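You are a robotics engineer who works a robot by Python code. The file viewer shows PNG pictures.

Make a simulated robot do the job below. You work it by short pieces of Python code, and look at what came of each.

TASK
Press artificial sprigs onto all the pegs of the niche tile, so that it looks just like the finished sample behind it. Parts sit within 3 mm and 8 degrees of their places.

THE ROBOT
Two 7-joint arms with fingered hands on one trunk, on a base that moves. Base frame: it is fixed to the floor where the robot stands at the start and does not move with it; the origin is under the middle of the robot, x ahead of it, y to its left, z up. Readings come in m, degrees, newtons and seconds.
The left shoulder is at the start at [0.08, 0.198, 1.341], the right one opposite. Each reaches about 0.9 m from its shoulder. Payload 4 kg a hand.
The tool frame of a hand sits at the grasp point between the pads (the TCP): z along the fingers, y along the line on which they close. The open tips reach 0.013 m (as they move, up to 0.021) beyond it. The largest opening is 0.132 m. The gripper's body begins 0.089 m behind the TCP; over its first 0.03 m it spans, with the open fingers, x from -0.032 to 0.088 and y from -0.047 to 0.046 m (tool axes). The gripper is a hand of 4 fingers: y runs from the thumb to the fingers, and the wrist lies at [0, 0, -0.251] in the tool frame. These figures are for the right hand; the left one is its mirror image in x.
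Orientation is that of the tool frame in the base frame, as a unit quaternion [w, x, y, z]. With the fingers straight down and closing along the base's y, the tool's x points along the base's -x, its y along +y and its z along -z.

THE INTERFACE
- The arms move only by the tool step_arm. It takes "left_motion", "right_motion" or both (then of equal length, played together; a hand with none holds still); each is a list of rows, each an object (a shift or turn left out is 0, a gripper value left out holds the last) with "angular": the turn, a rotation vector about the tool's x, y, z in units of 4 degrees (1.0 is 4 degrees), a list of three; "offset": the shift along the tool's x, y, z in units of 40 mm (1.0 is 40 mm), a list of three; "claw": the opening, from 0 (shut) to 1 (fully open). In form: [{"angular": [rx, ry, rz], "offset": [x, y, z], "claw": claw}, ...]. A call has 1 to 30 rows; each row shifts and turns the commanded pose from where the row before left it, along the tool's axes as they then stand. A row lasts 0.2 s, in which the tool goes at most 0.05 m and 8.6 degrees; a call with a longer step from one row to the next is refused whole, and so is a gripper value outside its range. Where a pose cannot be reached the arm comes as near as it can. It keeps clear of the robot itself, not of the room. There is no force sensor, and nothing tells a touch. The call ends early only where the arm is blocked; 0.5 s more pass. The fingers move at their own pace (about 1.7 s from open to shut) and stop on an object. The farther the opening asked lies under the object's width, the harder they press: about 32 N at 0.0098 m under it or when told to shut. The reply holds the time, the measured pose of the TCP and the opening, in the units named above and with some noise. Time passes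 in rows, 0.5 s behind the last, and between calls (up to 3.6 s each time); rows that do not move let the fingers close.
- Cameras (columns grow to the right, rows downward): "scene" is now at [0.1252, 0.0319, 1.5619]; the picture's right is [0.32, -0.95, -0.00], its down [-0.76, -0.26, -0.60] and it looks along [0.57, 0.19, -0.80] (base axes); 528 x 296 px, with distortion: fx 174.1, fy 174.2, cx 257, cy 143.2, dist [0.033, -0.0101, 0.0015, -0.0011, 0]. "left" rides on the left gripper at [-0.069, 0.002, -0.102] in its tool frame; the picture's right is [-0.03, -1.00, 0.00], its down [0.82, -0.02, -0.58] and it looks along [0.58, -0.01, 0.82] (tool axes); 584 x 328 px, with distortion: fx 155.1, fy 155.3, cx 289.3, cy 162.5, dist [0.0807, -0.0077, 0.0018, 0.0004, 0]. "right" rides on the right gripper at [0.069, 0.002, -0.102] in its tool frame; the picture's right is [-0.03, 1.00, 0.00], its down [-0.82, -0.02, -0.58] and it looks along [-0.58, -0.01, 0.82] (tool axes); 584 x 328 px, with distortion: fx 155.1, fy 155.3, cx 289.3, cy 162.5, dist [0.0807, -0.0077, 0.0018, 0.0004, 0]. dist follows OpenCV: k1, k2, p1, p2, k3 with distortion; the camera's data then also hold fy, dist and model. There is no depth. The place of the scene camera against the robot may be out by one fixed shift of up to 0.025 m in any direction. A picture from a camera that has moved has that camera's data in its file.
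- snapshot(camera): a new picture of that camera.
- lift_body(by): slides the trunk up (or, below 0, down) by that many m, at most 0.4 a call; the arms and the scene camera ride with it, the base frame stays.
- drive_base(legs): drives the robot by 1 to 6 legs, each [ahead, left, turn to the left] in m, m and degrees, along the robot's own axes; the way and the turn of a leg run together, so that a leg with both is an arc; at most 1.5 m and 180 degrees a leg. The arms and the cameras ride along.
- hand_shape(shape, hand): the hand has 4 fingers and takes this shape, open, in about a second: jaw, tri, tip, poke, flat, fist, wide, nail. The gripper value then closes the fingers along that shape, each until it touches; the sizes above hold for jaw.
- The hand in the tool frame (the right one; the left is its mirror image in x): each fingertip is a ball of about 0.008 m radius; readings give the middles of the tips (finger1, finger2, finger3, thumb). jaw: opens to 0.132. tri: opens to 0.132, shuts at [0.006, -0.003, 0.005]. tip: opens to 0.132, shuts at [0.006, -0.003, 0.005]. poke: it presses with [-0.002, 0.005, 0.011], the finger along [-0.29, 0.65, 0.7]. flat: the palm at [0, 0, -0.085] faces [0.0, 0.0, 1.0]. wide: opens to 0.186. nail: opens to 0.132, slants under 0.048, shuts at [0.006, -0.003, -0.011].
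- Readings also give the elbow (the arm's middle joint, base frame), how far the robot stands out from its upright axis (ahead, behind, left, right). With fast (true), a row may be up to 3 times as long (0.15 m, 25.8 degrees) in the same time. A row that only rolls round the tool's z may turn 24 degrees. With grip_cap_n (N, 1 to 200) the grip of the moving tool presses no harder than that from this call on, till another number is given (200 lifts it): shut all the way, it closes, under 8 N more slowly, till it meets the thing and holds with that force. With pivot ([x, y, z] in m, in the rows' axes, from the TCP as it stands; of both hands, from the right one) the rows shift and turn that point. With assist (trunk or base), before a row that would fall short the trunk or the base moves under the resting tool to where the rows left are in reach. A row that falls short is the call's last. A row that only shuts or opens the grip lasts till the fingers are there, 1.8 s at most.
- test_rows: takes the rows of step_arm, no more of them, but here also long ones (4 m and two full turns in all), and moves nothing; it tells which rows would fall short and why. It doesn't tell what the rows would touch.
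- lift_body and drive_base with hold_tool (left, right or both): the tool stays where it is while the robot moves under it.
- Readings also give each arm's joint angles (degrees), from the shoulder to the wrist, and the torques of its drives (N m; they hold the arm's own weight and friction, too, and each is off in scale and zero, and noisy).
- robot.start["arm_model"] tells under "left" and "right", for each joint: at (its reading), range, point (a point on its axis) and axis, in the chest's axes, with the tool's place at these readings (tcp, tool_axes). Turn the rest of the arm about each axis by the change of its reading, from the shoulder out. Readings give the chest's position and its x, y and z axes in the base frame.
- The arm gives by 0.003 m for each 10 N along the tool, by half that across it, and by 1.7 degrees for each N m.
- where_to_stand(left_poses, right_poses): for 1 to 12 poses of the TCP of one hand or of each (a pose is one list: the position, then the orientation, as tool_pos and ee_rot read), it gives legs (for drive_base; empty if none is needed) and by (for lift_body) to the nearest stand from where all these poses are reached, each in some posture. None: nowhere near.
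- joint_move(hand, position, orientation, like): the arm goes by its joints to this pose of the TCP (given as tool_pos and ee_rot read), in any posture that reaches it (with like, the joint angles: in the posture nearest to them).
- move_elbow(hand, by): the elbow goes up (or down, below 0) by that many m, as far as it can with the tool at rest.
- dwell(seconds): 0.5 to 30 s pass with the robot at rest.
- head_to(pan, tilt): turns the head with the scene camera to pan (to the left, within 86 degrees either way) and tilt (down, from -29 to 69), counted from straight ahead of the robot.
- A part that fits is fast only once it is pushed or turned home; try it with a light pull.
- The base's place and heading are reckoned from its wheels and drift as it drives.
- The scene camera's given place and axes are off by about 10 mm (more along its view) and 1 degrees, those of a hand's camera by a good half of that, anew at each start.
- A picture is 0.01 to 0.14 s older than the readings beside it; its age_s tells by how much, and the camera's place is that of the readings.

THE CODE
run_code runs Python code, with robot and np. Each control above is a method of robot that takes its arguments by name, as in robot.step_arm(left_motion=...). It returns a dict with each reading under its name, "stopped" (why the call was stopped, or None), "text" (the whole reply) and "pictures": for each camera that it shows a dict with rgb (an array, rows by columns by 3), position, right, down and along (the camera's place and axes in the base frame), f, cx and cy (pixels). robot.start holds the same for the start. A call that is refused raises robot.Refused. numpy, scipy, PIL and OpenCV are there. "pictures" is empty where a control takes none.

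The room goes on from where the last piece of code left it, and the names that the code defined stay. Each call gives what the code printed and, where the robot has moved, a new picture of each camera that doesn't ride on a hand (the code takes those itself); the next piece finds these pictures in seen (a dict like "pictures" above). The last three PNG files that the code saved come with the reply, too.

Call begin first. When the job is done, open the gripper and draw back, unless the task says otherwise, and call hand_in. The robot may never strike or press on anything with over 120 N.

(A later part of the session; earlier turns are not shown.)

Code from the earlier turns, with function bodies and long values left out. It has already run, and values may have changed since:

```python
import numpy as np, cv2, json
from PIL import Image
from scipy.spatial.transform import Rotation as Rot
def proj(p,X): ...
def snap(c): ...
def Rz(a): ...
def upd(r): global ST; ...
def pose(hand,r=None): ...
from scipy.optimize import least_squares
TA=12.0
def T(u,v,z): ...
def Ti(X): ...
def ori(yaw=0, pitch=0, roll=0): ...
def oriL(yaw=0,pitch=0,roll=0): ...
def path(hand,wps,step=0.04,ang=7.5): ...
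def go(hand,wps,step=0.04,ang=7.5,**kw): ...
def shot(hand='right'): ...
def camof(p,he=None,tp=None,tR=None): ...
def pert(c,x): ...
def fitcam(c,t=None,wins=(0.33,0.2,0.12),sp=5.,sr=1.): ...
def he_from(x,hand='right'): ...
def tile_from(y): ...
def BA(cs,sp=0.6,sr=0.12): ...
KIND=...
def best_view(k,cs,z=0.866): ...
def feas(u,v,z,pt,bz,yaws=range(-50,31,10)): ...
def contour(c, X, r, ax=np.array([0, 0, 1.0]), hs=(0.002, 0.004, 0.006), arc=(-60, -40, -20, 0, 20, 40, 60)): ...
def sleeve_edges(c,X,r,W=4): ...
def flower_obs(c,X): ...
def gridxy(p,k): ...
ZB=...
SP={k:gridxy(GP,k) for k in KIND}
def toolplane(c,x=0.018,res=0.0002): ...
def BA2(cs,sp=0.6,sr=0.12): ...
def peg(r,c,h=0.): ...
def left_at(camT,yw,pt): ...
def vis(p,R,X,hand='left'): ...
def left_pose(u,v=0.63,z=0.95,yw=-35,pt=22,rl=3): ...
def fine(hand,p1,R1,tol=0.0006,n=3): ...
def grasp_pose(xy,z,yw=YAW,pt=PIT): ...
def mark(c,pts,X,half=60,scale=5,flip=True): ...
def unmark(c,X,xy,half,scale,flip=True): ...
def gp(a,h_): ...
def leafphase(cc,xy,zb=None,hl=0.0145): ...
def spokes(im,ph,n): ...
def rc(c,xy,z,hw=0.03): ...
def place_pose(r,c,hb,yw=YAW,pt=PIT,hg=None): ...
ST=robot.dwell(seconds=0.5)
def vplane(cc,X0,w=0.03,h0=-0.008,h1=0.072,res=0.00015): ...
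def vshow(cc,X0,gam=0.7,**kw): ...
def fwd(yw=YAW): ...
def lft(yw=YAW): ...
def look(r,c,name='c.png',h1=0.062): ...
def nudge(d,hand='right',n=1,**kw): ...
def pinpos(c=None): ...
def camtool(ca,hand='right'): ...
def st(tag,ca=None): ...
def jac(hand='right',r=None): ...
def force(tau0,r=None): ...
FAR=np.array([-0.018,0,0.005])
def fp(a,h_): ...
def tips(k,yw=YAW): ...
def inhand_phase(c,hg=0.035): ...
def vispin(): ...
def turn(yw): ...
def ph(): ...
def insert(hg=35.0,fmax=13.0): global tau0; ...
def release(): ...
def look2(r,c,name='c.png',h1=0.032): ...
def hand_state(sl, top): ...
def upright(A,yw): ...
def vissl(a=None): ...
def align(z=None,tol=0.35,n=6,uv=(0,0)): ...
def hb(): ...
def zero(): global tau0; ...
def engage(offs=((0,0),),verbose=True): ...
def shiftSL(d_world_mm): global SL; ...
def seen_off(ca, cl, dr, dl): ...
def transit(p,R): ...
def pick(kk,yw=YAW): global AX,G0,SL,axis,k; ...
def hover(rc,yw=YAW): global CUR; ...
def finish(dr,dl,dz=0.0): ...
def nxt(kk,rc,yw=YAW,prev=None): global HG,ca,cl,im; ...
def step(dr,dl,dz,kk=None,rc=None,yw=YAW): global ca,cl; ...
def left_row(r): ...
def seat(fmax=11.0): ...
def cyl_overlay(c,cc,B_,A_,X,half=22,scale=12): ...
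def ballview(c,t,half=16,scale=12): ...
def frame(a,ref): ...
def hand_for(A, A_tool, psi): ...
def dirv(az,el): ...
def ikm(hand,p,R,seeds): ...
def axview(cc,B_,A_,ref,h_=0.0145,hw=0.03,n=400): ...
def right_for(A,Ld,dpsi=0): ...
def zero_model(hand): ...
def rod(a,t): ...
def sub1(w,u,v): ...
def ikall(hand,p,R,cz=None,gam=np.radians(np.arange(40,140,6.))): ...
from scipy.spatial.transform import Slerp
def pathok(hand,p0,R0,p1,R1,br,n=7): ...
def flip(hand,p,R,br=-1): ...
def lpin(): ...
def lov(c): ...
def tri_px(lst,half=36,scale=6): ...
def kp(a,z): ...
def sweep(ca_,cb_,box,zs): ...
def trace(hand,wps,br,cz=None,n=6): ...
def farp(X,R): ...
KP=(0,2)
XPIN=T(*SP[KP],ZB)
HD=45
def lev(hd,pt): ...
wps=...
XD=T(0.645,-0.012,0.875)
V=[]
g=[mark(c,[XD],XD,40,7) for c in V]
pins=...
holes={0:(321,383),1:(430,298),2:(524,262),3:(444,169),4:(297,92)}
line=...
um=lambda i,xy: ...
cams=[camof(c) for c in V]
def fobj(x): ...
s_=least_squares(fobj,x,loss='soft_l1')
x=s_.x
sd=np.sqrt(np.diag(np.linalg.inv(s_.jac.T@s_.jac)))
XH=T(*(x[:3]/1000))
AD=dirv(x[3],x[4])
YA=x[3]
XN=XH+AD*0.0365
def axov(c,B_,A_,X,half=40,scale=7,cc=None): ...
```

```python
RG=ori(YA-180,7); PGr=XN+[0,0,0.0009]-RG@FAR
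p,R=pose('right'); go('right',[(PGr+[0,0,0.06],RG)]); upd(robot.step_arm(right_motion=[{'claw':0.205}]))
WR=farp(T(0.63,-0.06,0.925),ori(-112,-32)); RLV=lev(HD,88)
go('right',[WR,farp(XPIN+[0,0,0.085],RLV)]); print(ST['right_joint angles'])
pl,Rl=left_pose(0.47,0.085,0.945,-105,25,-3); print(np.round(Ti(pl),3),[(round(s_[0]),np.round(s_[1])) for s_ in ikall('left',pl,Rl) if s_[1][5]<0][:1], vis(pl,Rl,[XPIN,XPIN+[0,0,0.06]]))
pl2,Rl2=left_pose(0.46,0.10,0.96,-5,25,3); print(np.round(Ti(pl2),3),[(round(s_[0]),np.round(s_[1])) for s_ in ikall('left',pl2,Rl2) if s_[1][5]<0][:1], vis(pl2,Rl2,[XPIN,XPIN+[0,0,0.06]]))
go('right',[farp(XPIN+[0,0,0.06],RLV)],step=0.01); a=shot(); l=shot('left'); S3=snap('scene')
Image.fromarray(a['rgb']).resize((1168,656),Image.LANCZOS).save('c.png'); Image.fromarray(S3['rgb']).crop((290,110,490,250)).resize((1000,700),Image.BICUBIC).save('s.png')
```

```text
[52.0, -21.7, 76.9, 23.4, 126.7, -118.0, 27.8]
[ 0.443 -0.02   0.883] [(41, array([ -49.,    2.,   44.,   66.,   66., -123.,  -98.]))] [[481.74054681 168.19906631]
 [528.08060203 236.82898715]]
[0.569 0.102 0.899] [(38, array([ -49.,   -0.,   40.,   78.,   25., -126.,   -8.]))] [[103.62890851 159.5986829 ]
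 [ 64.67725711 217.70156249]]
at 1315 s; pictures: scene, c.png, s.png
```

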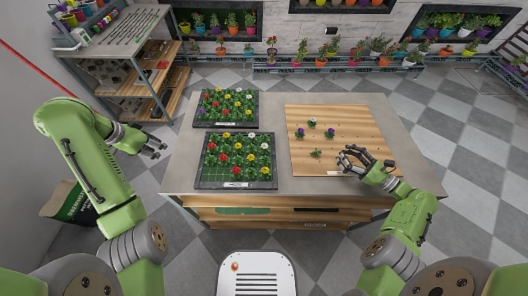

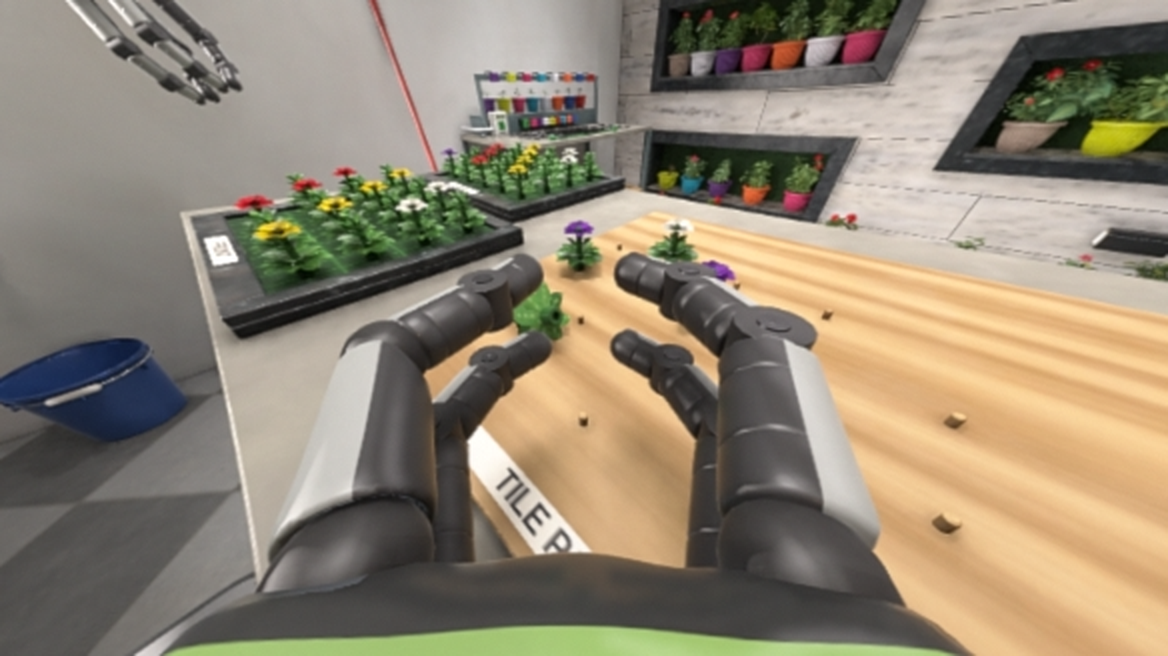

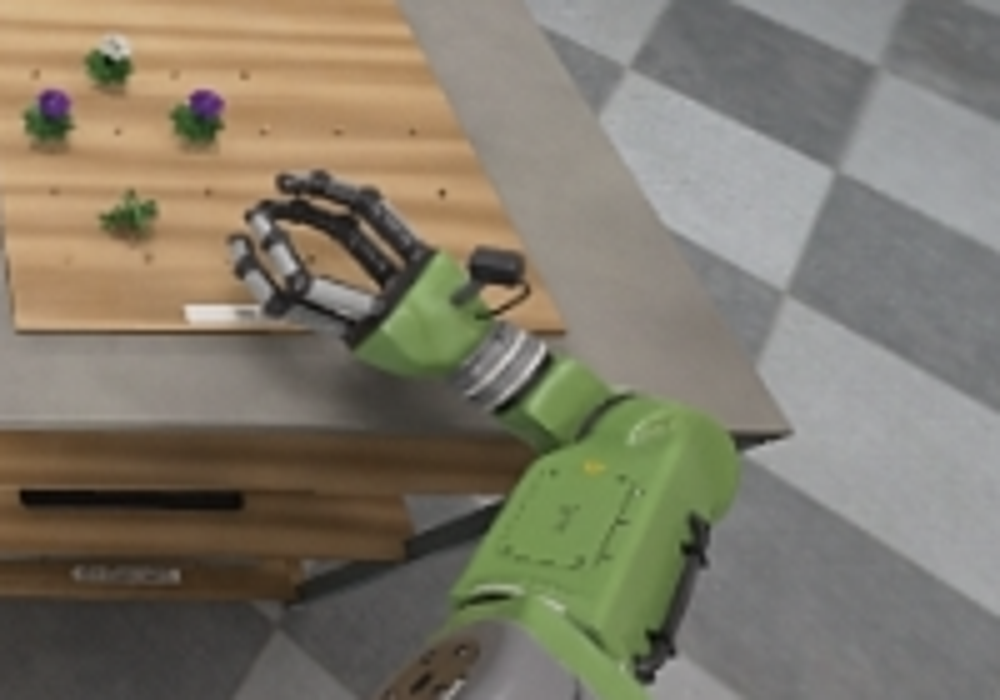

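```python
LS=pl+T(0,0.25,0.07)
go('left',[(LS,Rl)]); go('left',[(pl+[0,0,0.02],Rl)]); go('left',[(pl,Rl)]); print(ST['left_joint angles']); upd(robot.dwell(seconds=0.5))
l=shot('left'); a=shot(); g=[vshow(camof(l),XPIN,w=0.025,h0=-0.006,h1=0.05,res=0.000125),vshow(camof(a),XPIN,w=0.025,h0=-0.006,h1=0.05,res=0.000125)]
go('left',[(pl+[0,0,0.04],Rl),(LS,Rl)])
go('right',[farp(XPIN+[0,0,0.085],RLV),WR,(PGr+[0,0,0.05],RG)]); fine('right',PGr+[0,0,0.03],RG,tol=0.001)
go('right',[(PGr+[0,0,0.004],RG)],step=0.007)
def rfar(): p,R=pose('right'); return p+R@FAR
for i in range(6):
    e=PGr+RG@FAR-rfar()
    if np.linalg.norm(e[:2])<0.0008 and abs(e[2])<0.0005: break
    nudge(e*0.65)
upd(robot.dwell(seconds=0.5)); c=shot(); print(np.round(Ti(rfar()-XN)*1000,1),ST['right_fingertips'],ST['right_joint angles'])
g.append(cv2.resize(axov(c,XH,AD,XN,45,5),(449,len(g[0]))))
Image.fromarray(np.hstack(g)).save('c.png')
```

```text
NOT MOVED: left hand would fall short: row 5, 6, 7 (row 5: the arm would meet the robot's body; short by 0.036 m and 7.0 degrees; another posture of the arm reaches the last pose; with assist the robot looks for a place from which the rows are in reach)
left fingertips at the last pose, as now bent (base frame): [[0.373, 0.332, 0.941], [0.371, 0.299, 0.957], [0.399, 0.297, 0.956], [0.399, 0.33, 0.94]]
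[-48.9, -1.5, 51.5, 57.8, 62.0, -117.1, -103.2]
left at [0.4446 0.2347 0.9563] err mm [1.1 4.7 2.8] deg [-0.   -0.37  0.26] []
[1.  0.7 1.7] [[0.0178, 0.0209, 0.005], [-0.0178, 0.021, 0.0044], [-0.0178, -0.022, 0.0048], [0.0192, -0.0213, 0.0043]] [-1.4, -8.2, 75.9, 34.7, 38.3, -127.0, 41.4]
at 1333 s; pictures: scene, c.png
```

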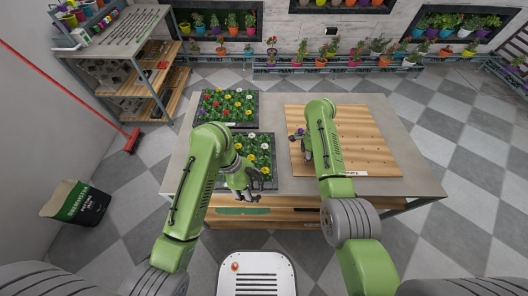

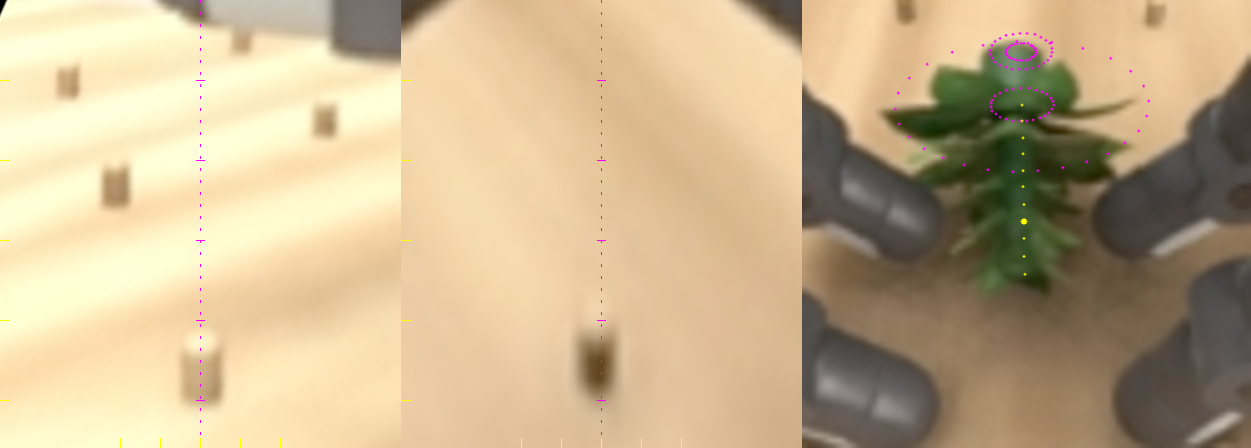

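```python
_go=go
def go(*a,**k_):
    r=_go(*a,**k_)
    if r is None or r.get('stopped'): raise RuntimeError('move not made')
    return r
def pinobs(cc,keys,half=7):
    out=[]; g_=cc['rgb'].astype(float)[...,:2].mean(2)
    for kk in keys:
        X=T(*SP[kk],ZB+0.0034)
        if (X-cc['position'])@cc['along']<0.03: continue
        uv=proj(cc,X)[0]; u,v=int(round(uv[0])),int(round(uv[1]))
        if not(12<u<571 and 12<v<315): continue
        w=g_[v-half:v+half+1,u-half:u+half+1]; col=cc['rgb'][v-half:v+half+1,u-half:u+half+1].astype(float); ring=np.r_[w[0],w[-1],w[:,0],w[:,-1]]
        if (col[...,0]-col[...,2]).min()<12 or (col[...,0]-col[...,1]).min()<3 or ring.min()<0.72*np.median(ring): continue
        d=np.clip(np.median(ring)*0.85-w,0,None)
        if d.sum()<40: continue
        yy,xx=np.mgrid[-half:half+1,-half:half+1]; out.append((kk,np.array([u+(d*xx).sum()/d.sum(),v+(d*yy).sum()/d.sum()])))
    return out
EMPTY=[kk for kk in KIND if kk not in[(2,0),(2,2),(3,1)]]
def pinfit(c,hp=0.0032):
    cc=camof(c); ob=pinobs(cc,EMPTY)
    s_=least_squares(lambda x:np.r_[x[:3]/1.0,x[3:]/0.12,np.concatenate([(proj(pert(cc,x),T(*SP[kk],ZB+hp))[0]-uv)/0.4 for kk,uv in ob])],np.zeros(6),loss='soft_l1')
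    return pert(cc,s_.x),np.r_[Ti(s_.x[:3]),s_.x[3:]].round(2),len(ob)
for i in range(5): print(i,pinfit(V[i])[1:])
cc,dx,n=pinfit(c); print('now',dx,n)
tp,tR=camtool(cc); print(np.round(Ti(tp+tR@FAR-XN)*1000,1))
Image.fromarray(axov(c,XH,AD,XN,45,8,cc)).save('c.png')
```

```text
0 (array([-1.72,  1.3 ,  0.47,  0.  ,  0.02,  0.04]), 4)
1 (array([ 0.12,  1.09,  0.41, -0.02,  0.06,  0.06]), 8)
2 (array([-0.35,  0.41,  1.64,  0.14,  0.18,  0.21]), 12)
3 (array([ 0.88,  0.81,  0.66,  0.07,  0.02, -0.05]), 7)
4 (array([-0.64, -1.81,  1.3 ,  0.16,  0.08,  0.07]), 15)
now [-1.11 -1.31  0.37  0.09  0.05  0.02] 9
[-0.1 -0.5  1.9]
at 1333 s; pictures: c.png
```

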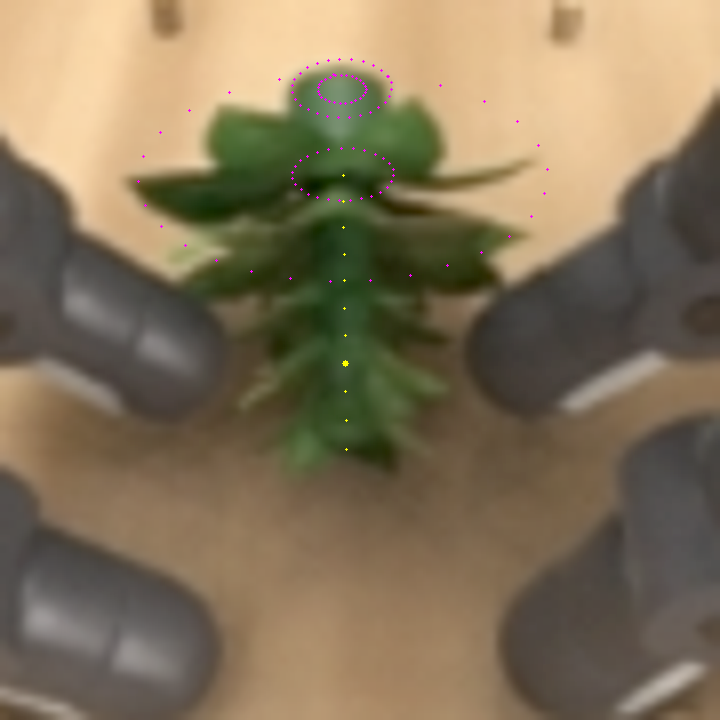

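```python
nudge(T(0,0.0008,-0.0007)); upd(robot.dwell(seconds=0.5)); c0_=shot(); cc,dx,n=pinfit(c0_); tp,tR=camtool(cc); print(np.round(Ti(rfar()-XN)*1000,1),np.round(Ti(tp+tR@FAR-XN)*1000,1))
S_R=tR.T@(XH-tp-[0,0,-0.0008]); A_Rr=tR.T@AD
upd(robot.step_arm(right_motion=[{'claw':0.16},{},{'claw':0.125},{},{'claw':0.095},{},{}],grip_cap_n=6)); c1=shot(); print(ST['right_fingertips'])
nudge([0,0,0.012],n=3); c2=shot(); print(ST['right_fingertips'])
upd(robot.dwell(seconds=2)); c3=shot(); print(ST['right_fingertips'])
def rov(c,half=36,scale=6): return axov(c,c['tp']+c['tR']@S_R,c['tR']@A_Rr,c['tp']+c['tR']@(S_R+A_Rr*0.025),half,scale)
Image.fromarray(np.hstack([rov(c) for c in(c0_,c1,c2,c3)])).save('c.png')
```

```text
[0.8 1.3 1.6] [-0.7  0.3  2. ]
[[0.0179, 0.0131, 0.0042], [-0.018, 0.0165, 0.0058], [-0.0185, -0.0176, 0.006], [0.0192, -0.0128, 0.0047]]
[[0.0184, 0.0154, 0.0061], [-0.018, 0.0165, 0.0058], [-0.018, -0.0154, 0.0061], [0.0187, -0.0144, 0.0045]]
[[0.0184, 0.0154, 0.0061], [-0.0178, 0.0163, 0.0067], [-0.018, -0.0154, 0.0061], [0.0187, -0.0144, 0.0045]]
at 1340 s; pictures: scene, c.png
```

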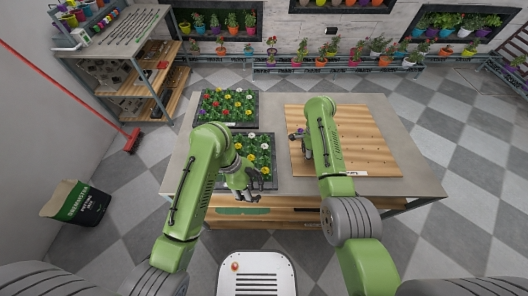

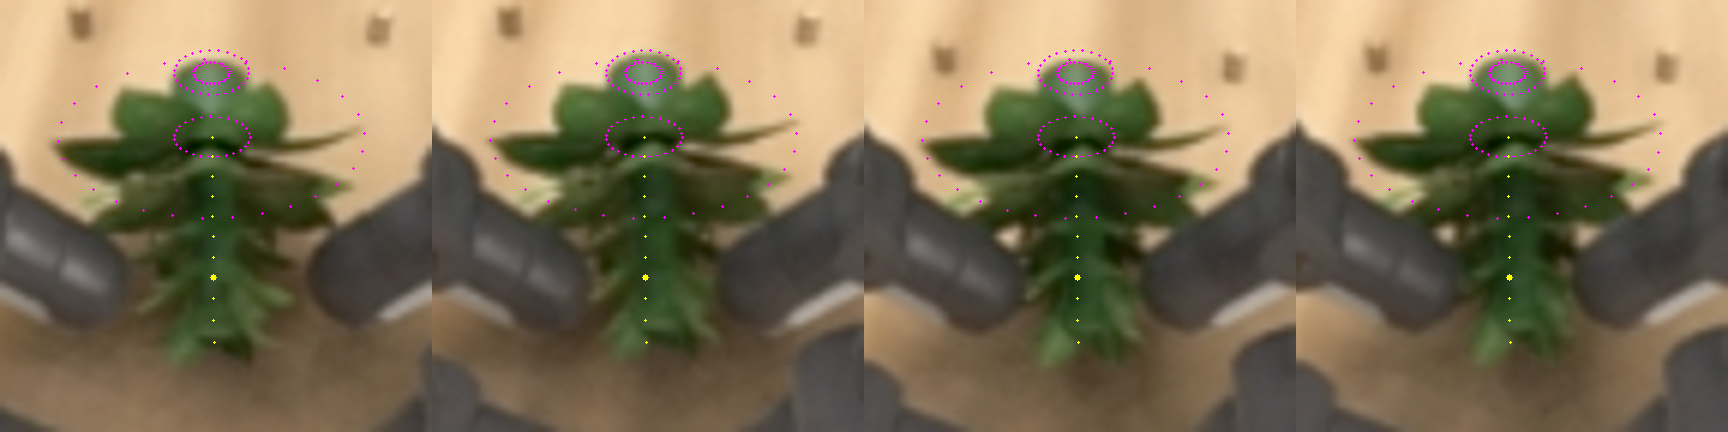

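```python
HD=39; RLV=lev(HD,95); Aw=RLV@A_Rr; print(np.round(Ti(Aw),2),np.degrees(np.arccos(Aw[2])))
def mouth(h_,d=np.zeros(3)): return XPIN+[0,0,h_]+d-RLV@S_R,RLV
p,R=pose('right'); go('right',[(p+[0,0,0.025],R),WR,mouth(0.04)])
go('left',[(pl+[0,0,0.04],Rl),(pl,Rl)])
go('right',[mouth(0.0135)],step=0.012); print(fine('right',*mouth(0.0135),tol=0.001,n=2),ST['right_joint angles'],ST['right_fingertips'])
def lookpin(name='c.png'):
    a,l=shot(),shot('left'); ca,dx,n=pinfit(a); cl=camof(l)
    tp,tR=camtool(ca); B_=tp+tR@S_R; A_=tR@A_Rr; print('model mouth',np.round((B_-XPIN)@Rz(TA+HD)*1000,1),dx,n)
    i1=vshow(ca,XPIN,w=0.02,h0=-0.006,h1=0.05,res=0.0001); i2=vshow(cl,XPIN,w=0.025,h0=-0.006,h1=0.05,res=0.0001,gam=1.0)
    Image.fromarray(np.hstack([i1,i2,cv2.resize(rov(a)[::-1,::-1],(len(i1),len(i1)))])).save(name); return ca,cl
ca,cl=lookpin()
```

```text
[0.16 0.13 0.98] 11.826631246699629
[-1.5  0.6  0.7] [51.5, -19.1, 67.1, 19.2, 131.6, -112.3, 14.1] [[0.0184, 0.0154, 0.0061], [-0.0181, 0.0148, 0.005], [-0.0183, -0.0149, 0.005], [0.0187, -0.0144, 0.0045]]
model mouth [-0.2  2.4 13.6] [-0.06  0.86 -0.57  0.02  0.04  0.04] 1
at 1349 s; pictures: scene, c.png
```

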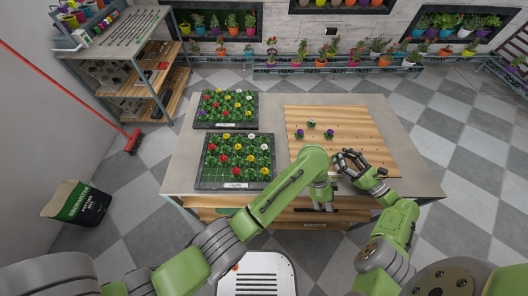

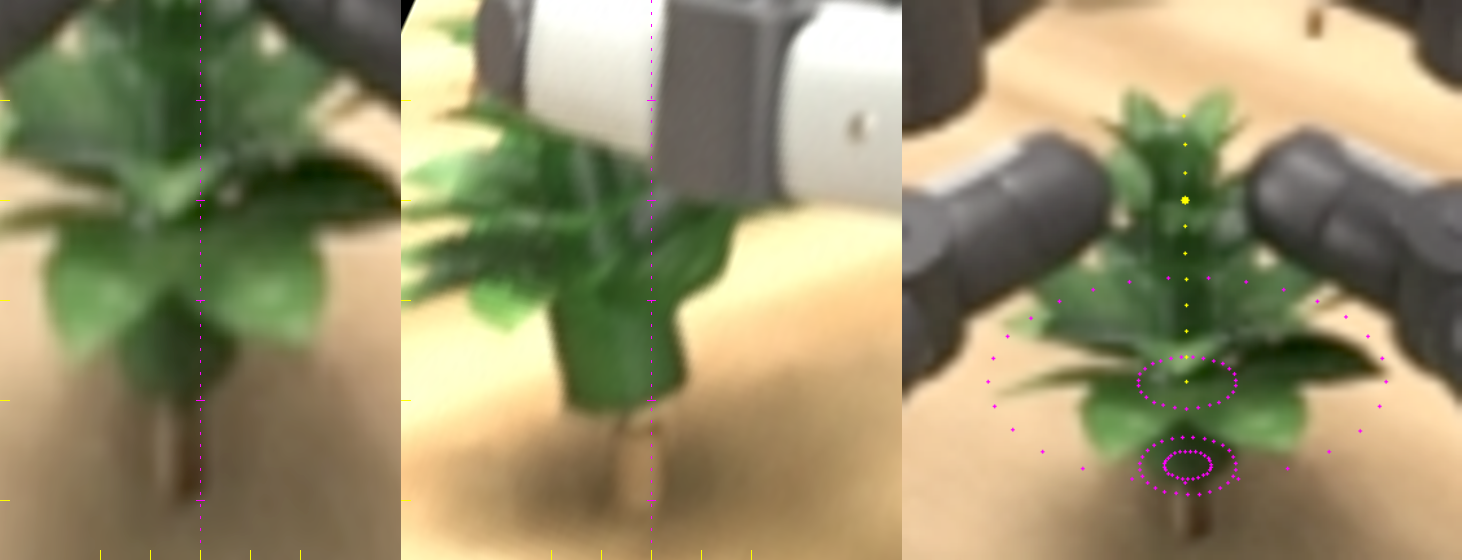

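```python
def two(cl_fixed):
    a,l=shot(),shot('left'); l=dict(cl_fixed,rgb=l['rgb'])
    return np.hstack([vshow(camof(a),XPIN,w=0.014,h0=-0.006,h1=0.028,res=0.00008),vshow(l,XPIN,w=0.014,h0=-0.006,h1=0.028,res=0.00008,gam=1.0)])
nudge(-0.001*fwd(HD)-0.0002*lft(HD)+[0,0,-0.0015]); upd(robot.dwell(seconds=0.5))
Image.fromarray(two(cl)).save('c.png'); print(ST['right_fingertips'])
```

```text
[[0.0184, 0.0154, 0.0061], [-0.0181, 0.0148, 0.005], [-0.0183, -0.0149, 0.005], [0.0187, -0.0144, 0.0045]]
at 1350 s; pictures: scene, c.png
```

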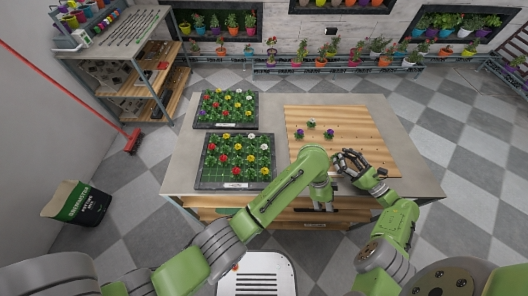

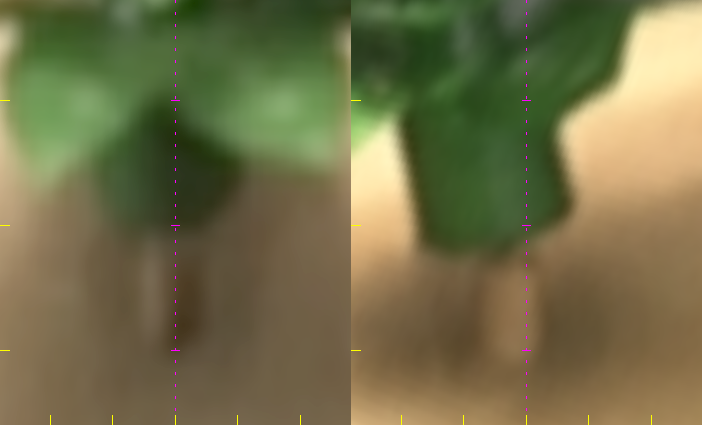

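```python
import inspect
p_a=pose('right')[0]
nudge(-0.0010*fwd(HD)-0.0003*lft(HD))
upd(robot.dwell(seconds=0.5))
print(np.round((pose('right')[0]-p_a)@Rz(TA+HD)*1000,2), ST['right_fingertips'])
Image.fromarray(two(cl)).save('c.png')
```

```text
[-1.67 -0.96  1.  ] [[0.0184, 0.0154, 0.0061], [-0.0181, 0.0148, 0.005], [-0.0183, -0.0149, 0.005], [0.0187, -0.0144, 0.0045]]
at 1351 s; pictures: scene, c.png
```

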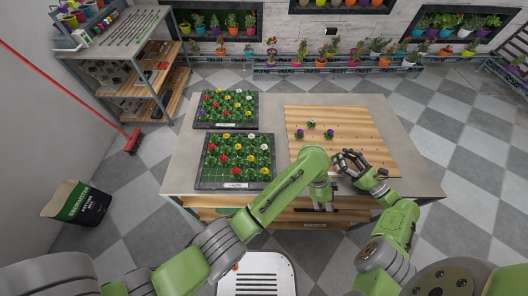

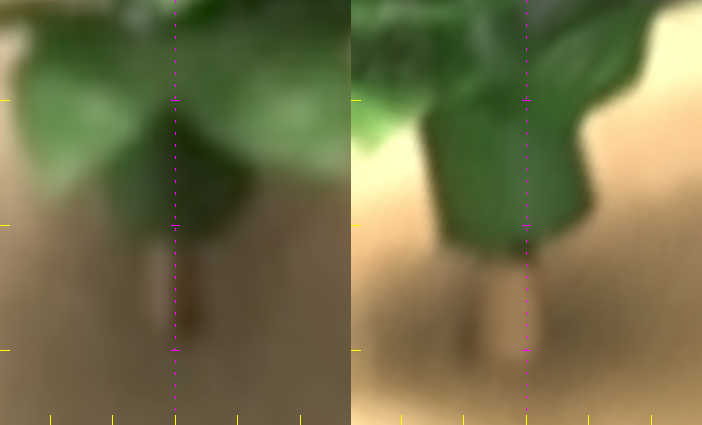

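```python
p_a=pose('right')[0]
for i in range(3):
    nudge([0,0,-0.0017])
upd(robot.dwell(seconds=0.5))
print(np.round((pose('right')[0]-p_a)@Rz(TA+HD)*1000,2), ST['right_fingertips'])
Image.fromarray(two(cl)).save('c.png')
```

```text
[-0.46  0.4  -6.2 ] [[0.0184, 0.0154, 0.0061], [-0.0181, 0.0148, 0.005], [-0.0183, -0.0149, 0.005], [0.0187, -0.0144, 0.0045]]
at 1353 s; pictures: scene, c.png
```

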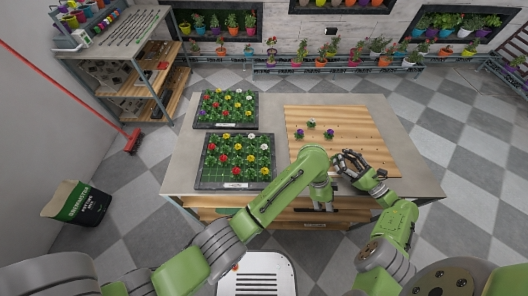

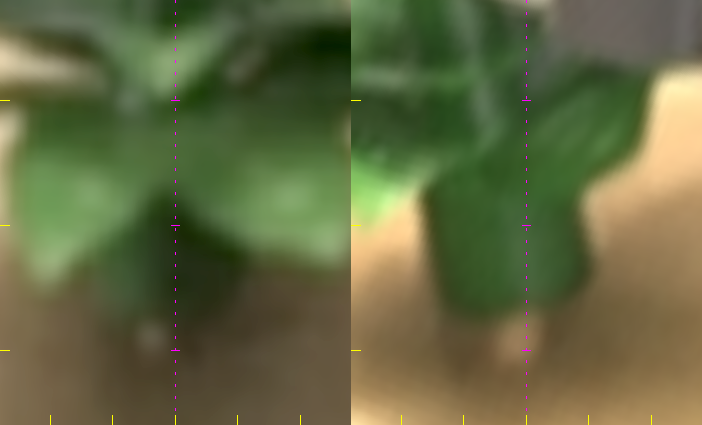

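```python
p_a=pose('right')[0]
nudge(np.array([0,0,-0.0013])-0.0006*fwd(HD))
nudge(np.array([0,0,-0.0013])-0.0006*fwd(HD))
upd(robot.dwell(seconds=0.5))
print(np.round((pose('right')[0]-p_a)@Rz(TA+HD)*1000,2), ST['right_fingertips'])
Image.fromarray(two(cl)).save('c.png')
```

```text
[-0.6 -1.  -1.9] [[0.0184, 0.0154, 0.0061], [-0.0181, 0.0148, 0.005], [-0.0183, -0.0149, 0.005], [0.0187, -0.0144, 0.0045]]
at 1355 s; pictures: scene, c.png
```

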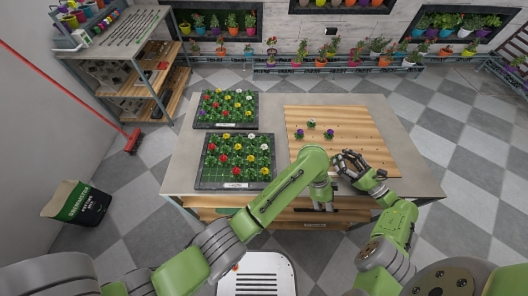

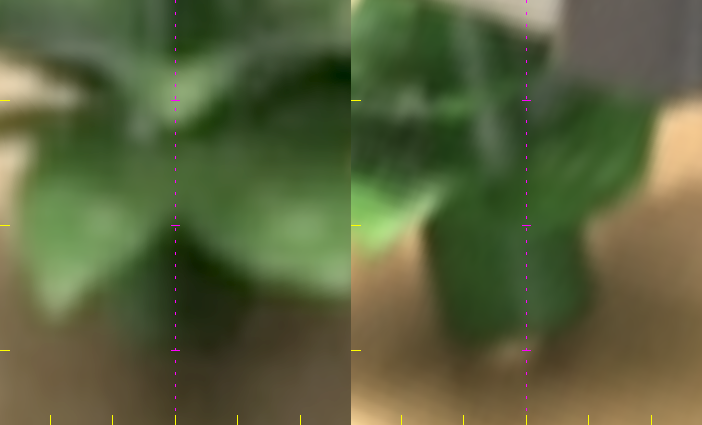

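```python
p_a=pose('right')[0]
nudge(np.array([0,0,-0.0010])-0.0012*fwd(HD)+0.0005*lft(HD))
upd(robot.dwell(seconds=0.5))
print(np.round((pose('right')[0]-p_a)@Rz(TA+HD)*1000,2), ST['right_fingertips'])
i1=two(cl)
upd(robot.step_arm(right_motion=[{'claw':0.16},{},{},{'claw':0.20},{},{}]))
print(ST['right_fingertips'])
i2=two(cl)
Image.fromarray(np.vstack([i1,i2])).save('c.png')
```

```text
[-0.79 -0.77 -0.8 ] [[0.0184, 0.0154, 0.0061], [-0.0181, 0.0148, 0.005], [-0.0183, -0.0149, 0.005], [0.0187, -0.0144, 0.0045]]
[[0.018, 0.0207, 0.0061], [-0.0185, 0.0143, 0.0026], [-0.0182, -0.0164, 0.0033], [0.0187, -0.0213, 0.0045]]
at 1358 s; pictures: scene, c.png
```

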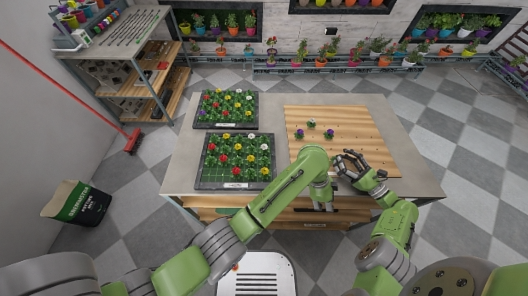

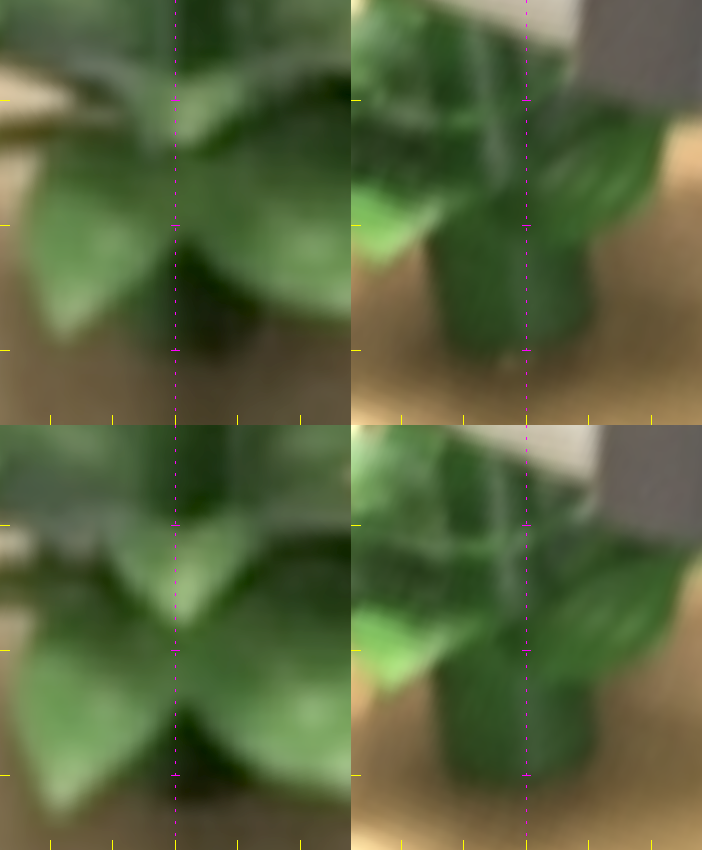

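```python
upd(robot.dwell(seconds=0.5)); print(ST['right_fingertips'])
a,l=shot(),shot('left')
im=np.vstack([cv2.resize(a['rgb'][::-1,::-1],None,fx=2,fy=2,interpolation=cv2.INTER_CUBIC),cv2.resize(l['rgb'],None,fx=2,fy=2,interpolation=cv2.INTER_CUBIC)])
Image.fromarray(im).save('c.png')
print(ST['text'])
```

```text
[[0.018, 0.0207, 0.0061], [-0.0181, 0.0153, 0.0032], [-0.0176, -0.0159, 0.0041], [0.0187, -0.0213, 0.0045]]
time: 1358.2
left_tool_pos: [0.435, 0.0714, 0.8834]
left_ee_rot: [-0.176, -0.668, 0.711, -0.133]
left_gripper_width: 0.0094
left_shape: jaw
left_fingertips: [[-0.0176, 0.0137, 0.0064], [0.0185, 0.0142, 0.0052], [0.0174, -0.0141, 0.0044], [-0.0177, -0.0122, 0.0057]]
left_joint angles: [-49.2, -3.4, 55.4, 55.2, 61.2, -115.9, -104.0]
left_joint torques: [0.53, 11.11, 12.65, 6.88, 0.41, 0.53, 0.07]
left_elbow: [0.2084, 0.3589, 1.0551]
right_tool_pos: [0.619, 0.0217, 0.9154]
right_ee_rot: [-0.318, 0.609, 0.289, 0.667]
right_gripper_width: 0.0254
right_shape: tip
right_fingertips: [[0.018, 0.0207, 0.0061], [-0.0181, 0.0153, 0.0032], [-0.0176, -0.0159, 0.0041], [0.0187, -0.0213, 0.0045]]
right_joint angles: [52.0, -17.1, 64.7, 18.3, 131.8, -113.2, 13.2]
right_joint torques: [-0.37, 8.41, 11.5, 4.92, 0.88, 0.23, 0.01]
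right_elbow: [0.2523, -0.0047, 1.0517]
trunk travel left (down, up): [-0.71, 0.13]
robot x, y, heading: [0.0621, 0.2326, 12.5]
stands out: [0.527, 0.275, 0.292, 0.546]
chest position: [0.0601, 0.2347, 1.2984]
chest axes: [[0.9765, 0.2157, -0.0015], [-0.2157, 0.9765, 0.0015], [0.0018, -0.0011, 1.0]]
head pan, tilt: [0.1, 55.1]
at 1358 s; pictures: scene, c.png
```

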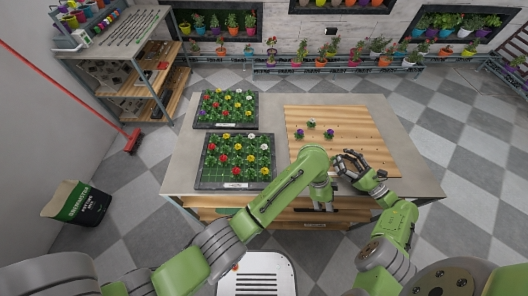

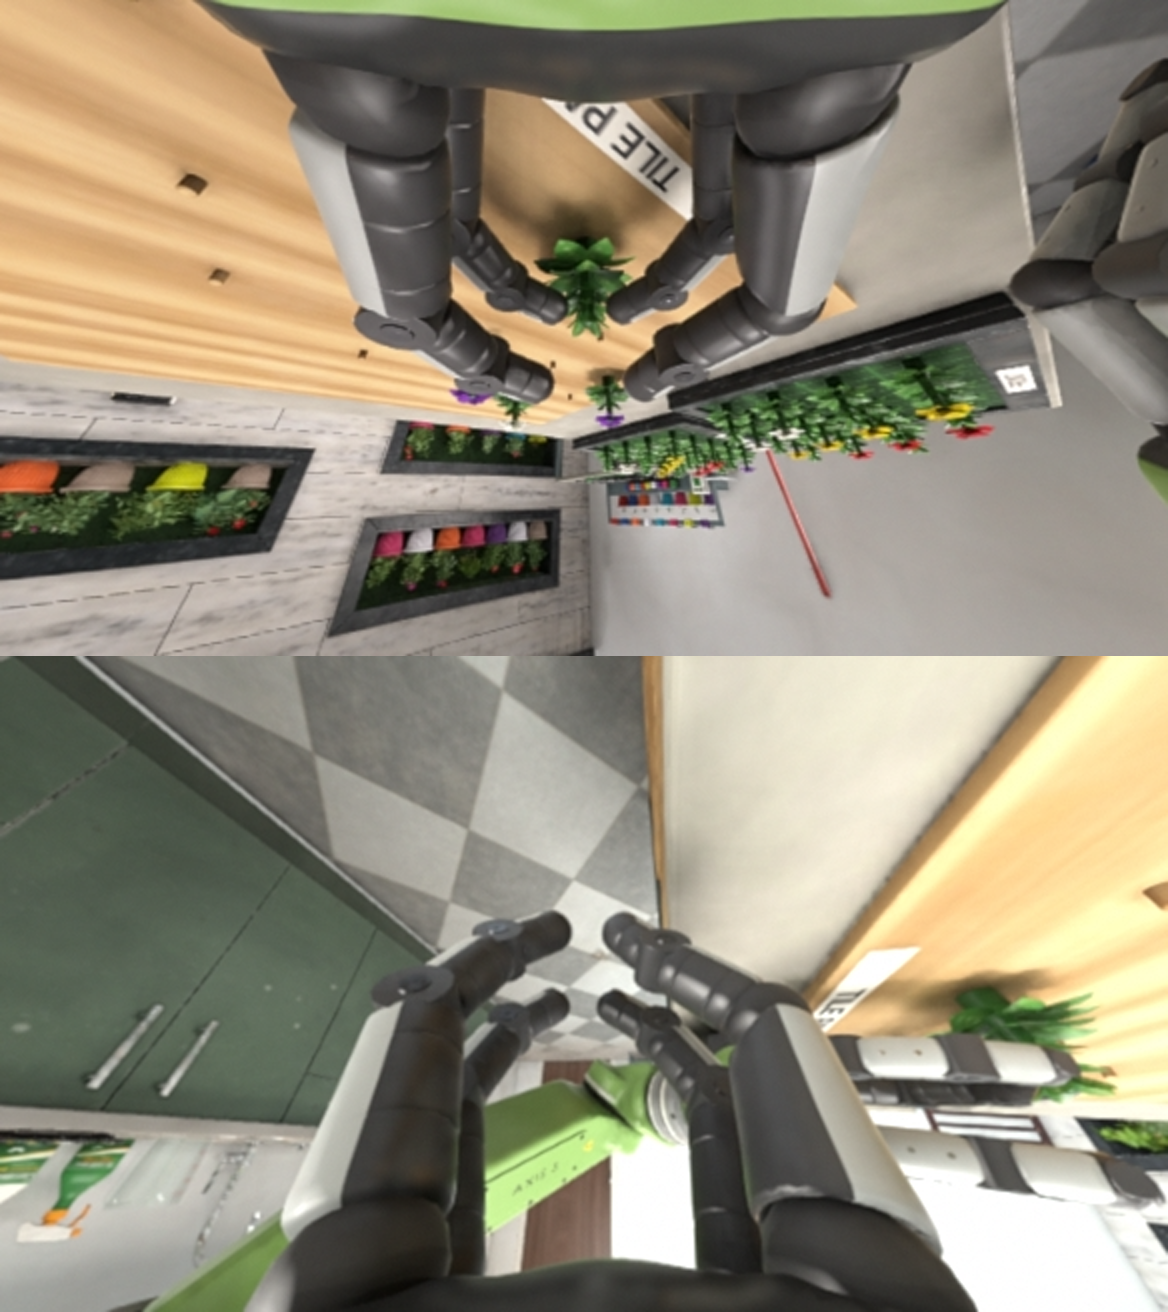

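```python
upd(robot.step_arm(right_motion=[{'claw':0.26},{},{},{'claw':0.34},{},{}])); print(ST['right_fingertips'])
upd(robot.dwell(seconds=1.0)); print(ST['right_fingertips'])
a,l=shot(),shot('left'); l=dict(cl,rgb=l['rgb'])
Image.fromarray(np.hstack([vshow(camof(a),XPIN,w=0.035,h0=-0.006,h1=0.075),vshow(l,XPIN,w=0.035,h0=-0.006,h1=0.075,gam=1.0)])).save('c.png')
```

```text
[[0.0182, 0.0301, 0.0058], [-0.0174, 0.0304, 0.0049], [-0.0188, -0.03, 0.0042], [0.0186, -0.0303, 0.0051]]
[[0.0182, 0.0301, 0.0058], [-0.0174, 0.0304, 0.0049], [-0.0188, -0.03, 0.0042], [0.0186, -0.0303, 0.0051]]
at 1361 s; pictures: scene, c.png
```

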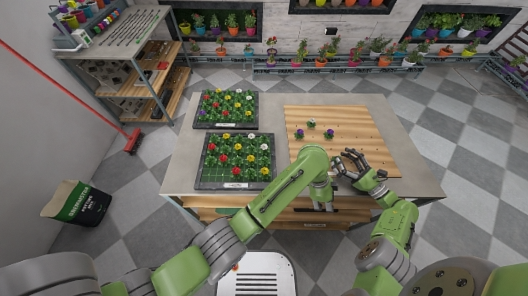

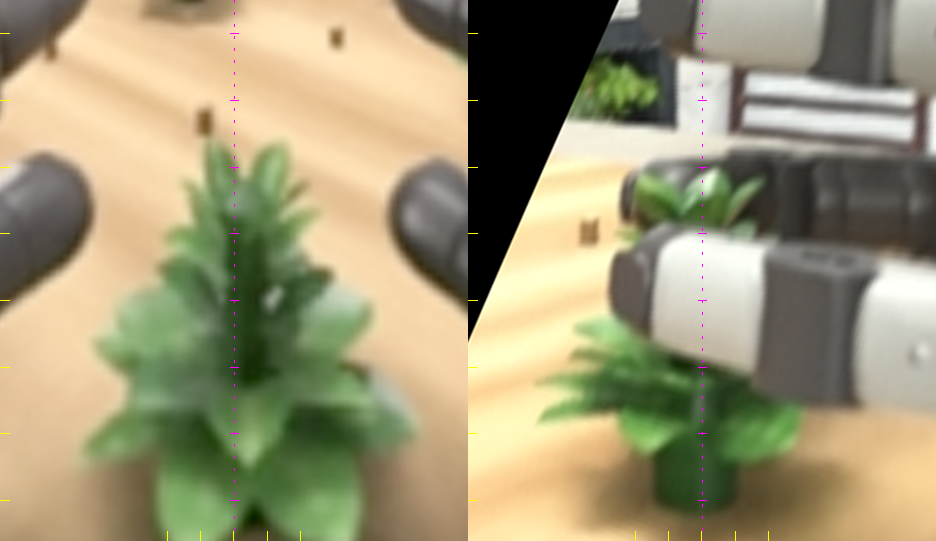

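```python
nudge([0,0,0.03],n=4); nudge([0,0,0.05],n=3)
a,l=shot(),shot('left'); l2=dict(cl,rgb=l['rgb']); SIDE0=dict(l2)
Image.fromarray(np.hstack([vshow(camof(a),XPIN,w=0.035,h0=-0.026,h1=0.055),vshow(l2,XPIN,w=0.035,h0=-0.016,h1=0.065,gam=1.0)])).save('c.png')
print(Ti(pose('right')[0]),Ti(pl),LS,Ti(pose('left')[0]))
```

```text
[ 0.60887979 -0.10641873  0.9954    ] [ 0.44250631 -0.01970249  0.88347802] [0.38495494 0.31726719 0.95347802] [ 0.4403391  -0.02060185  0.8833    ]
at 1364 s; pictures: scene, c.png
```

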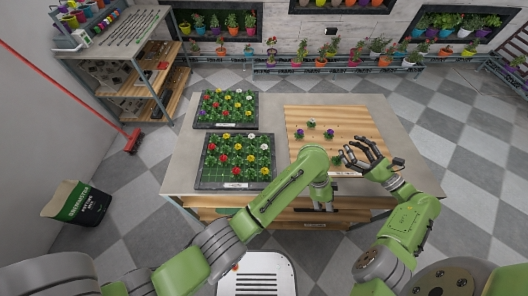

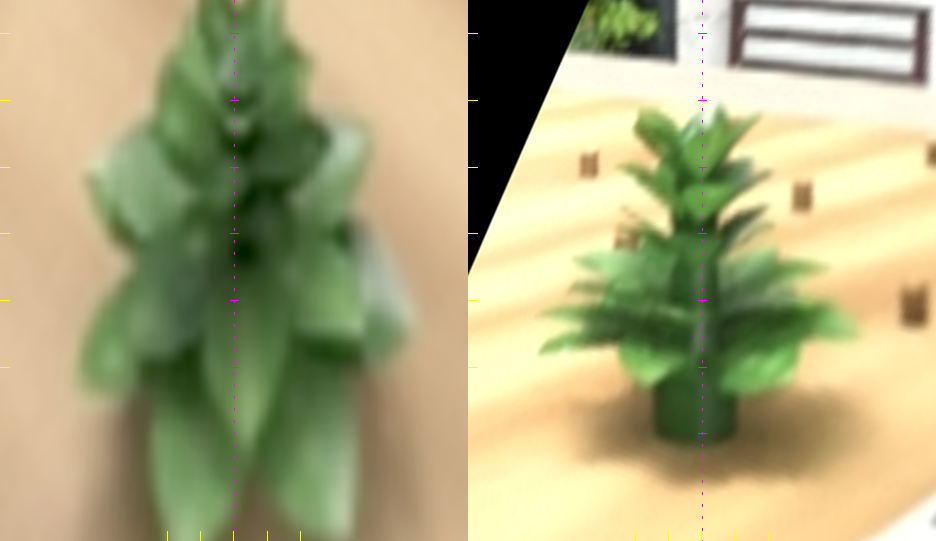

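```python
go('left',[(pl+[0,0,0.04],Rl)],step=0.02)
go('left',[(LS,Rl)],step=0.035)
print(Ti(pose('left')[0]),ST['left_joint angles'])
print(np.round(Rz(-TA)@Rl,2))
for p_,R_ in [(T(0.58,0.57,1.0),oriL(-35,22,3)),left_pose(0.588-0.11)]:
    print(np.round(Ti(p_),3),[ (round(float(s_[0]),2) if np.isscalar(s_[0]) else s_[0],np.round(s_[1]).tolist()) for s_ in ikall('left',p_,R_)][:6])
```

```text
[0.44313322 0.23254918 0.9544    ] [-16.5, -47.1, 90.2, 71.9, 92.4, -153.2, -103.6]
[[-0.23 -0.96 -0.16]
 [-0.88  0.28 -0.39]
 [ 0.42  0.05 -0.91]]
[0.58 0.57 1.  ] [(10.8, [32.0, -24.0, 84.0, 64.0, 78.0, -144.0, -90.0]), (10.8, [32.0, -24.0, 84.0, 64.0, 143.0, 144.0, -24.0]), (5.31, [32.0, -15.0, 69.0, 77.0, 132.0, 159.0, -34.0]), (5.3, [32.0, -15.0, 69.0, 77.0, 91.0, -159.0, -76.0])]
[0.57  0.579 0.883] [(33.04, [34.0, -23.0, 62.0, 73.0, 64.0, -125.0, -109.0]), (29.45, [34.0, -12.0, 41.0, 89.0, 70.0, -135.0, -101.0]), (18.39, [34.0, 6.0, 7.0, 111.0, 143.0, 146.0, -27.0]), (18.39, [34.0, 6.0, 7.0, 111.0, 79.0, -146.0, -91.0]), (16.55, [34.0, -31.0, 78.0, 58.0, 58.0, -116.0, -116.0]), (13.83, [34.0, -12.0, 41.0, 89.0, 150.0, 135.0, -21.0])]
at 1366 s; pictures: scene
```

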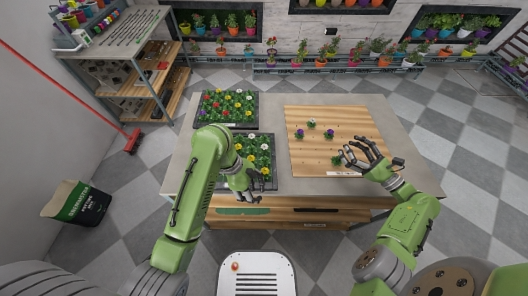

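```python
R1_=oriL(-35,22,3)
Rm=Slerp([0,1],Rot.from_matrix([Rl,R1_]))(0.5).as_matrix()
wp=[(T(0.47,0.27,1.0),Rl),(T(0.52,0.42,1.0),Rm),(T(0.58,0.57,1.0),R1_)]
print(robot.test_rows(left_motion=path('left',wp))['text'])
go('left',wp)
print(Ti(pose('left')[0]),ST['left_joint angles'])
```

```text
left hand would fall short: row 2, 6, 7, 8, 9, 10, 11, 12 (row 2: joint 3, 6 at its end (1 is at the shoulder); short by 0.032 m and 0.0 degrees; another posture of the arm reaches the last pose; with assist the robot looks for a place from which the rows are in reach)
left fingertips at the last pose, as now bent (base frame): [[0.431, 0.671, 0.986], [0.461, 0.657, 1.001], [0.472, 0.683, 1.002], [0.441, 0.695, 0.987]]
NOT MOVED: left hand would fall short: row 2, 6, 7, 8, 9, 10, 11, 12 (row 2: joint 3, 6 at its end (1 is at the shoulder); short by 0.032 m and 0.0 degrees; another posture of the arm reaches the last pose; with assist the robot looks for a place from which the rows are in reach)
left fingertips at the last pose, as now bent (base frame): [[0.431, 0.671, 0.986], [0.461, 0.657, 1.001], [0.472, 0.683, 1.002], [0.441, 0.695, 0.987]]
Traceback (most recent call last):
  File "code131", line 6, in <module>
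    go('left',wp)
    ~~^^^^^^^^^^^
  File "code116", line 5, in go
    if r is None or r.get('stopped'): raise RuntimeError('move not made')
                                      ^^^^^^^^^^^^^^^^^^^^^^^^^^^^^^^^^^^
RuntimeError: move not made
at 1366 s; pictures: scene
```

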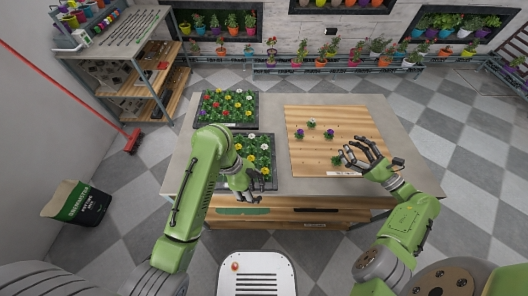

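```python
sl_=Slerp([0,1],Rot.from_matrix([Rl,R1_]))
cands={}
for z_ in (0.955,0.94):
  for a_,b_ in ((0,0.3),(0.2,0.6),(0,0),(0.5,1)):
    wp=[(T(0.45,0.42,z_),sl_(a_).as_matrix()),(T(0.49,0.56,z_),sl_(b_).as_matrix()),(T(0.57,0.58,0.95),R1_)]
    t=robot.test_rows(left_motion=path('left',wp))['text'].split('\n')[0]
    cands[(z_,a_,b_)]=wp
    print(z_,a_,b_,t[:150],[round(max([s_[0] for s_ in ikall('left',*w_) if s_[1][5]<0]+[-1]),1) for w_ in wp])
print(Ti(peg(0,0)),Ti(peg(3,0)),Ti(peg(0,4)))
```

```text
0.955 0 0.3 left hand would fall short: row 2, 3, 4, 5, 6, 7, 8, 9 (row 2: joint 3, 6 at its end (1 is at the shoulder); short by 0.007 m and 0.0 degrees; another [-1, -1, np.float64(18.3)]
0.955 0.2 0.6 left hand would fall short: row 4, 5, 6, 7, 8, 9 (row 4: the arm would meet the robot's body; short by 0.035 m and 3.0 degrees; another posture of the [-1, -1, np.float64(18.3)]
0.955 0 0 left hand would fall short: row 2, 3, 4, 5, 6, 7, 8, 9 (row 2: joint 3, 6 at its end (1 is at the shoulder); short by 0.007 m and 0.0 degrees; another [-1, -1, np.float64(18.3)]
0.955 0.5 1 left hand would fall short: row 4, 5, 6, 7, 8, 9, 10 (row 4: the arm would meet the robot's body; short by 0.036 m and 7.0 degrees; another posture of [np.float64(4.2), np.float64(14.3), np.float64(18.3)]
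0.94 0 0.3 left hand would fall short: row 3, 4, 5, 6, 7, 8, 9 (row 3: joint 3, 6 at its end (1 is at the shoulder); short by 0.027 m and 0.0 degrees; another po [-1, -1, np.float64(18.3)]
0.94 0.2 0.6 left hand would fall short: row 4, 5, 6, 7, 8, 9 (row 4: the arm would meet the robot's body; short by 0.034 m and 3.0 degrees; another posture of the [-1, np.float64(4.5), np.float64(18.3)]
0.94 0 0 left hand would fall short: row 3, 4, 5, 6, 7, 8, 9, 10, 11, 12, 13, 14 (row 3: joint 3, 6 at its end (1 is at the shoulder); short by 0.027 m and 0.0 [-1, -1, np.float64(18.3)]
0.94 0.5 1 left hand would fall short: row 4, 5, 6, 7, 8, 9, 10 (row 4: the arm would meet the robot's body; short by 0.037 m and 7.0 degrees; another posture of [np.float64(4.2), np.float64(15.3), np.float64(18.3)]
[0.54196664 0.41561062 0.864771  ] [0.70731986 0.4176125  0.86486263] [0.54463578 0.19513964 0.86483165]
at 1366 s; pictures: scene
```

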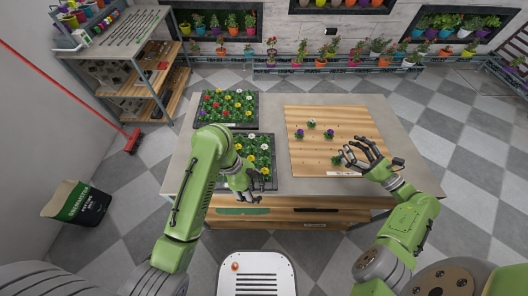

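```python
good=[]
for u_ in (0.56,0.60,0.64):
  for a_,b_ in ((0,0.5),(0.2,0.7),(0.4,1)):
    wp=[(T(0.46,0.21,0.97),Rl),(T(u_-0.03,0.25,0.98),sl_(a_).as_matrix()),(T(u_,0.42,0.98),sl_(b_).as_matrix()),(T(0.59,0.58,0.97),R1_)]
    t=robot.test_rows(left_motion=path('left',wp))['text'].split('\n')[0]
    if t.startswith('every'): good.append(wp)
    print(u_,a_,b_,t[:130],[round(float(max([s_[0] for s_ in ikall('left',*w_) if s_[1][5]<0]+[-1])),1) for w_ in wp])
```

```text
0.56 0 0.5 every row is in reach [5.6, -1.0, 3.2, 19.4]
0.56 0.2 0.7 every row is in reach [5.6, 4.9, 13.4, 19.4]
0.56 0.4 1 every row is in reach [5.6, 14.7, 19.2, 19.4]
0.6 0 0.5 every row is in reach [5.6, 6.7, 10.3, 19.4]
0.6 0.2 0.7 every row is in reach [5.6, 12.2, 15.0, 19.4]
0.6 0.4 1 every row is in reach [5.6, 14.0, 19.7, 19.4]
0.64 0 0.5 every row is in reach [5.6, 8.2, 14.3, 19.4]
0.64 0.2 0.7 every row is in reach [5.6, 11.3, 15.9, 19.4]
0.64 0.4 1 every row is in reach [5.6, 14.7, 20.4, 19.4]
at 1366 s; pictures: scene
```

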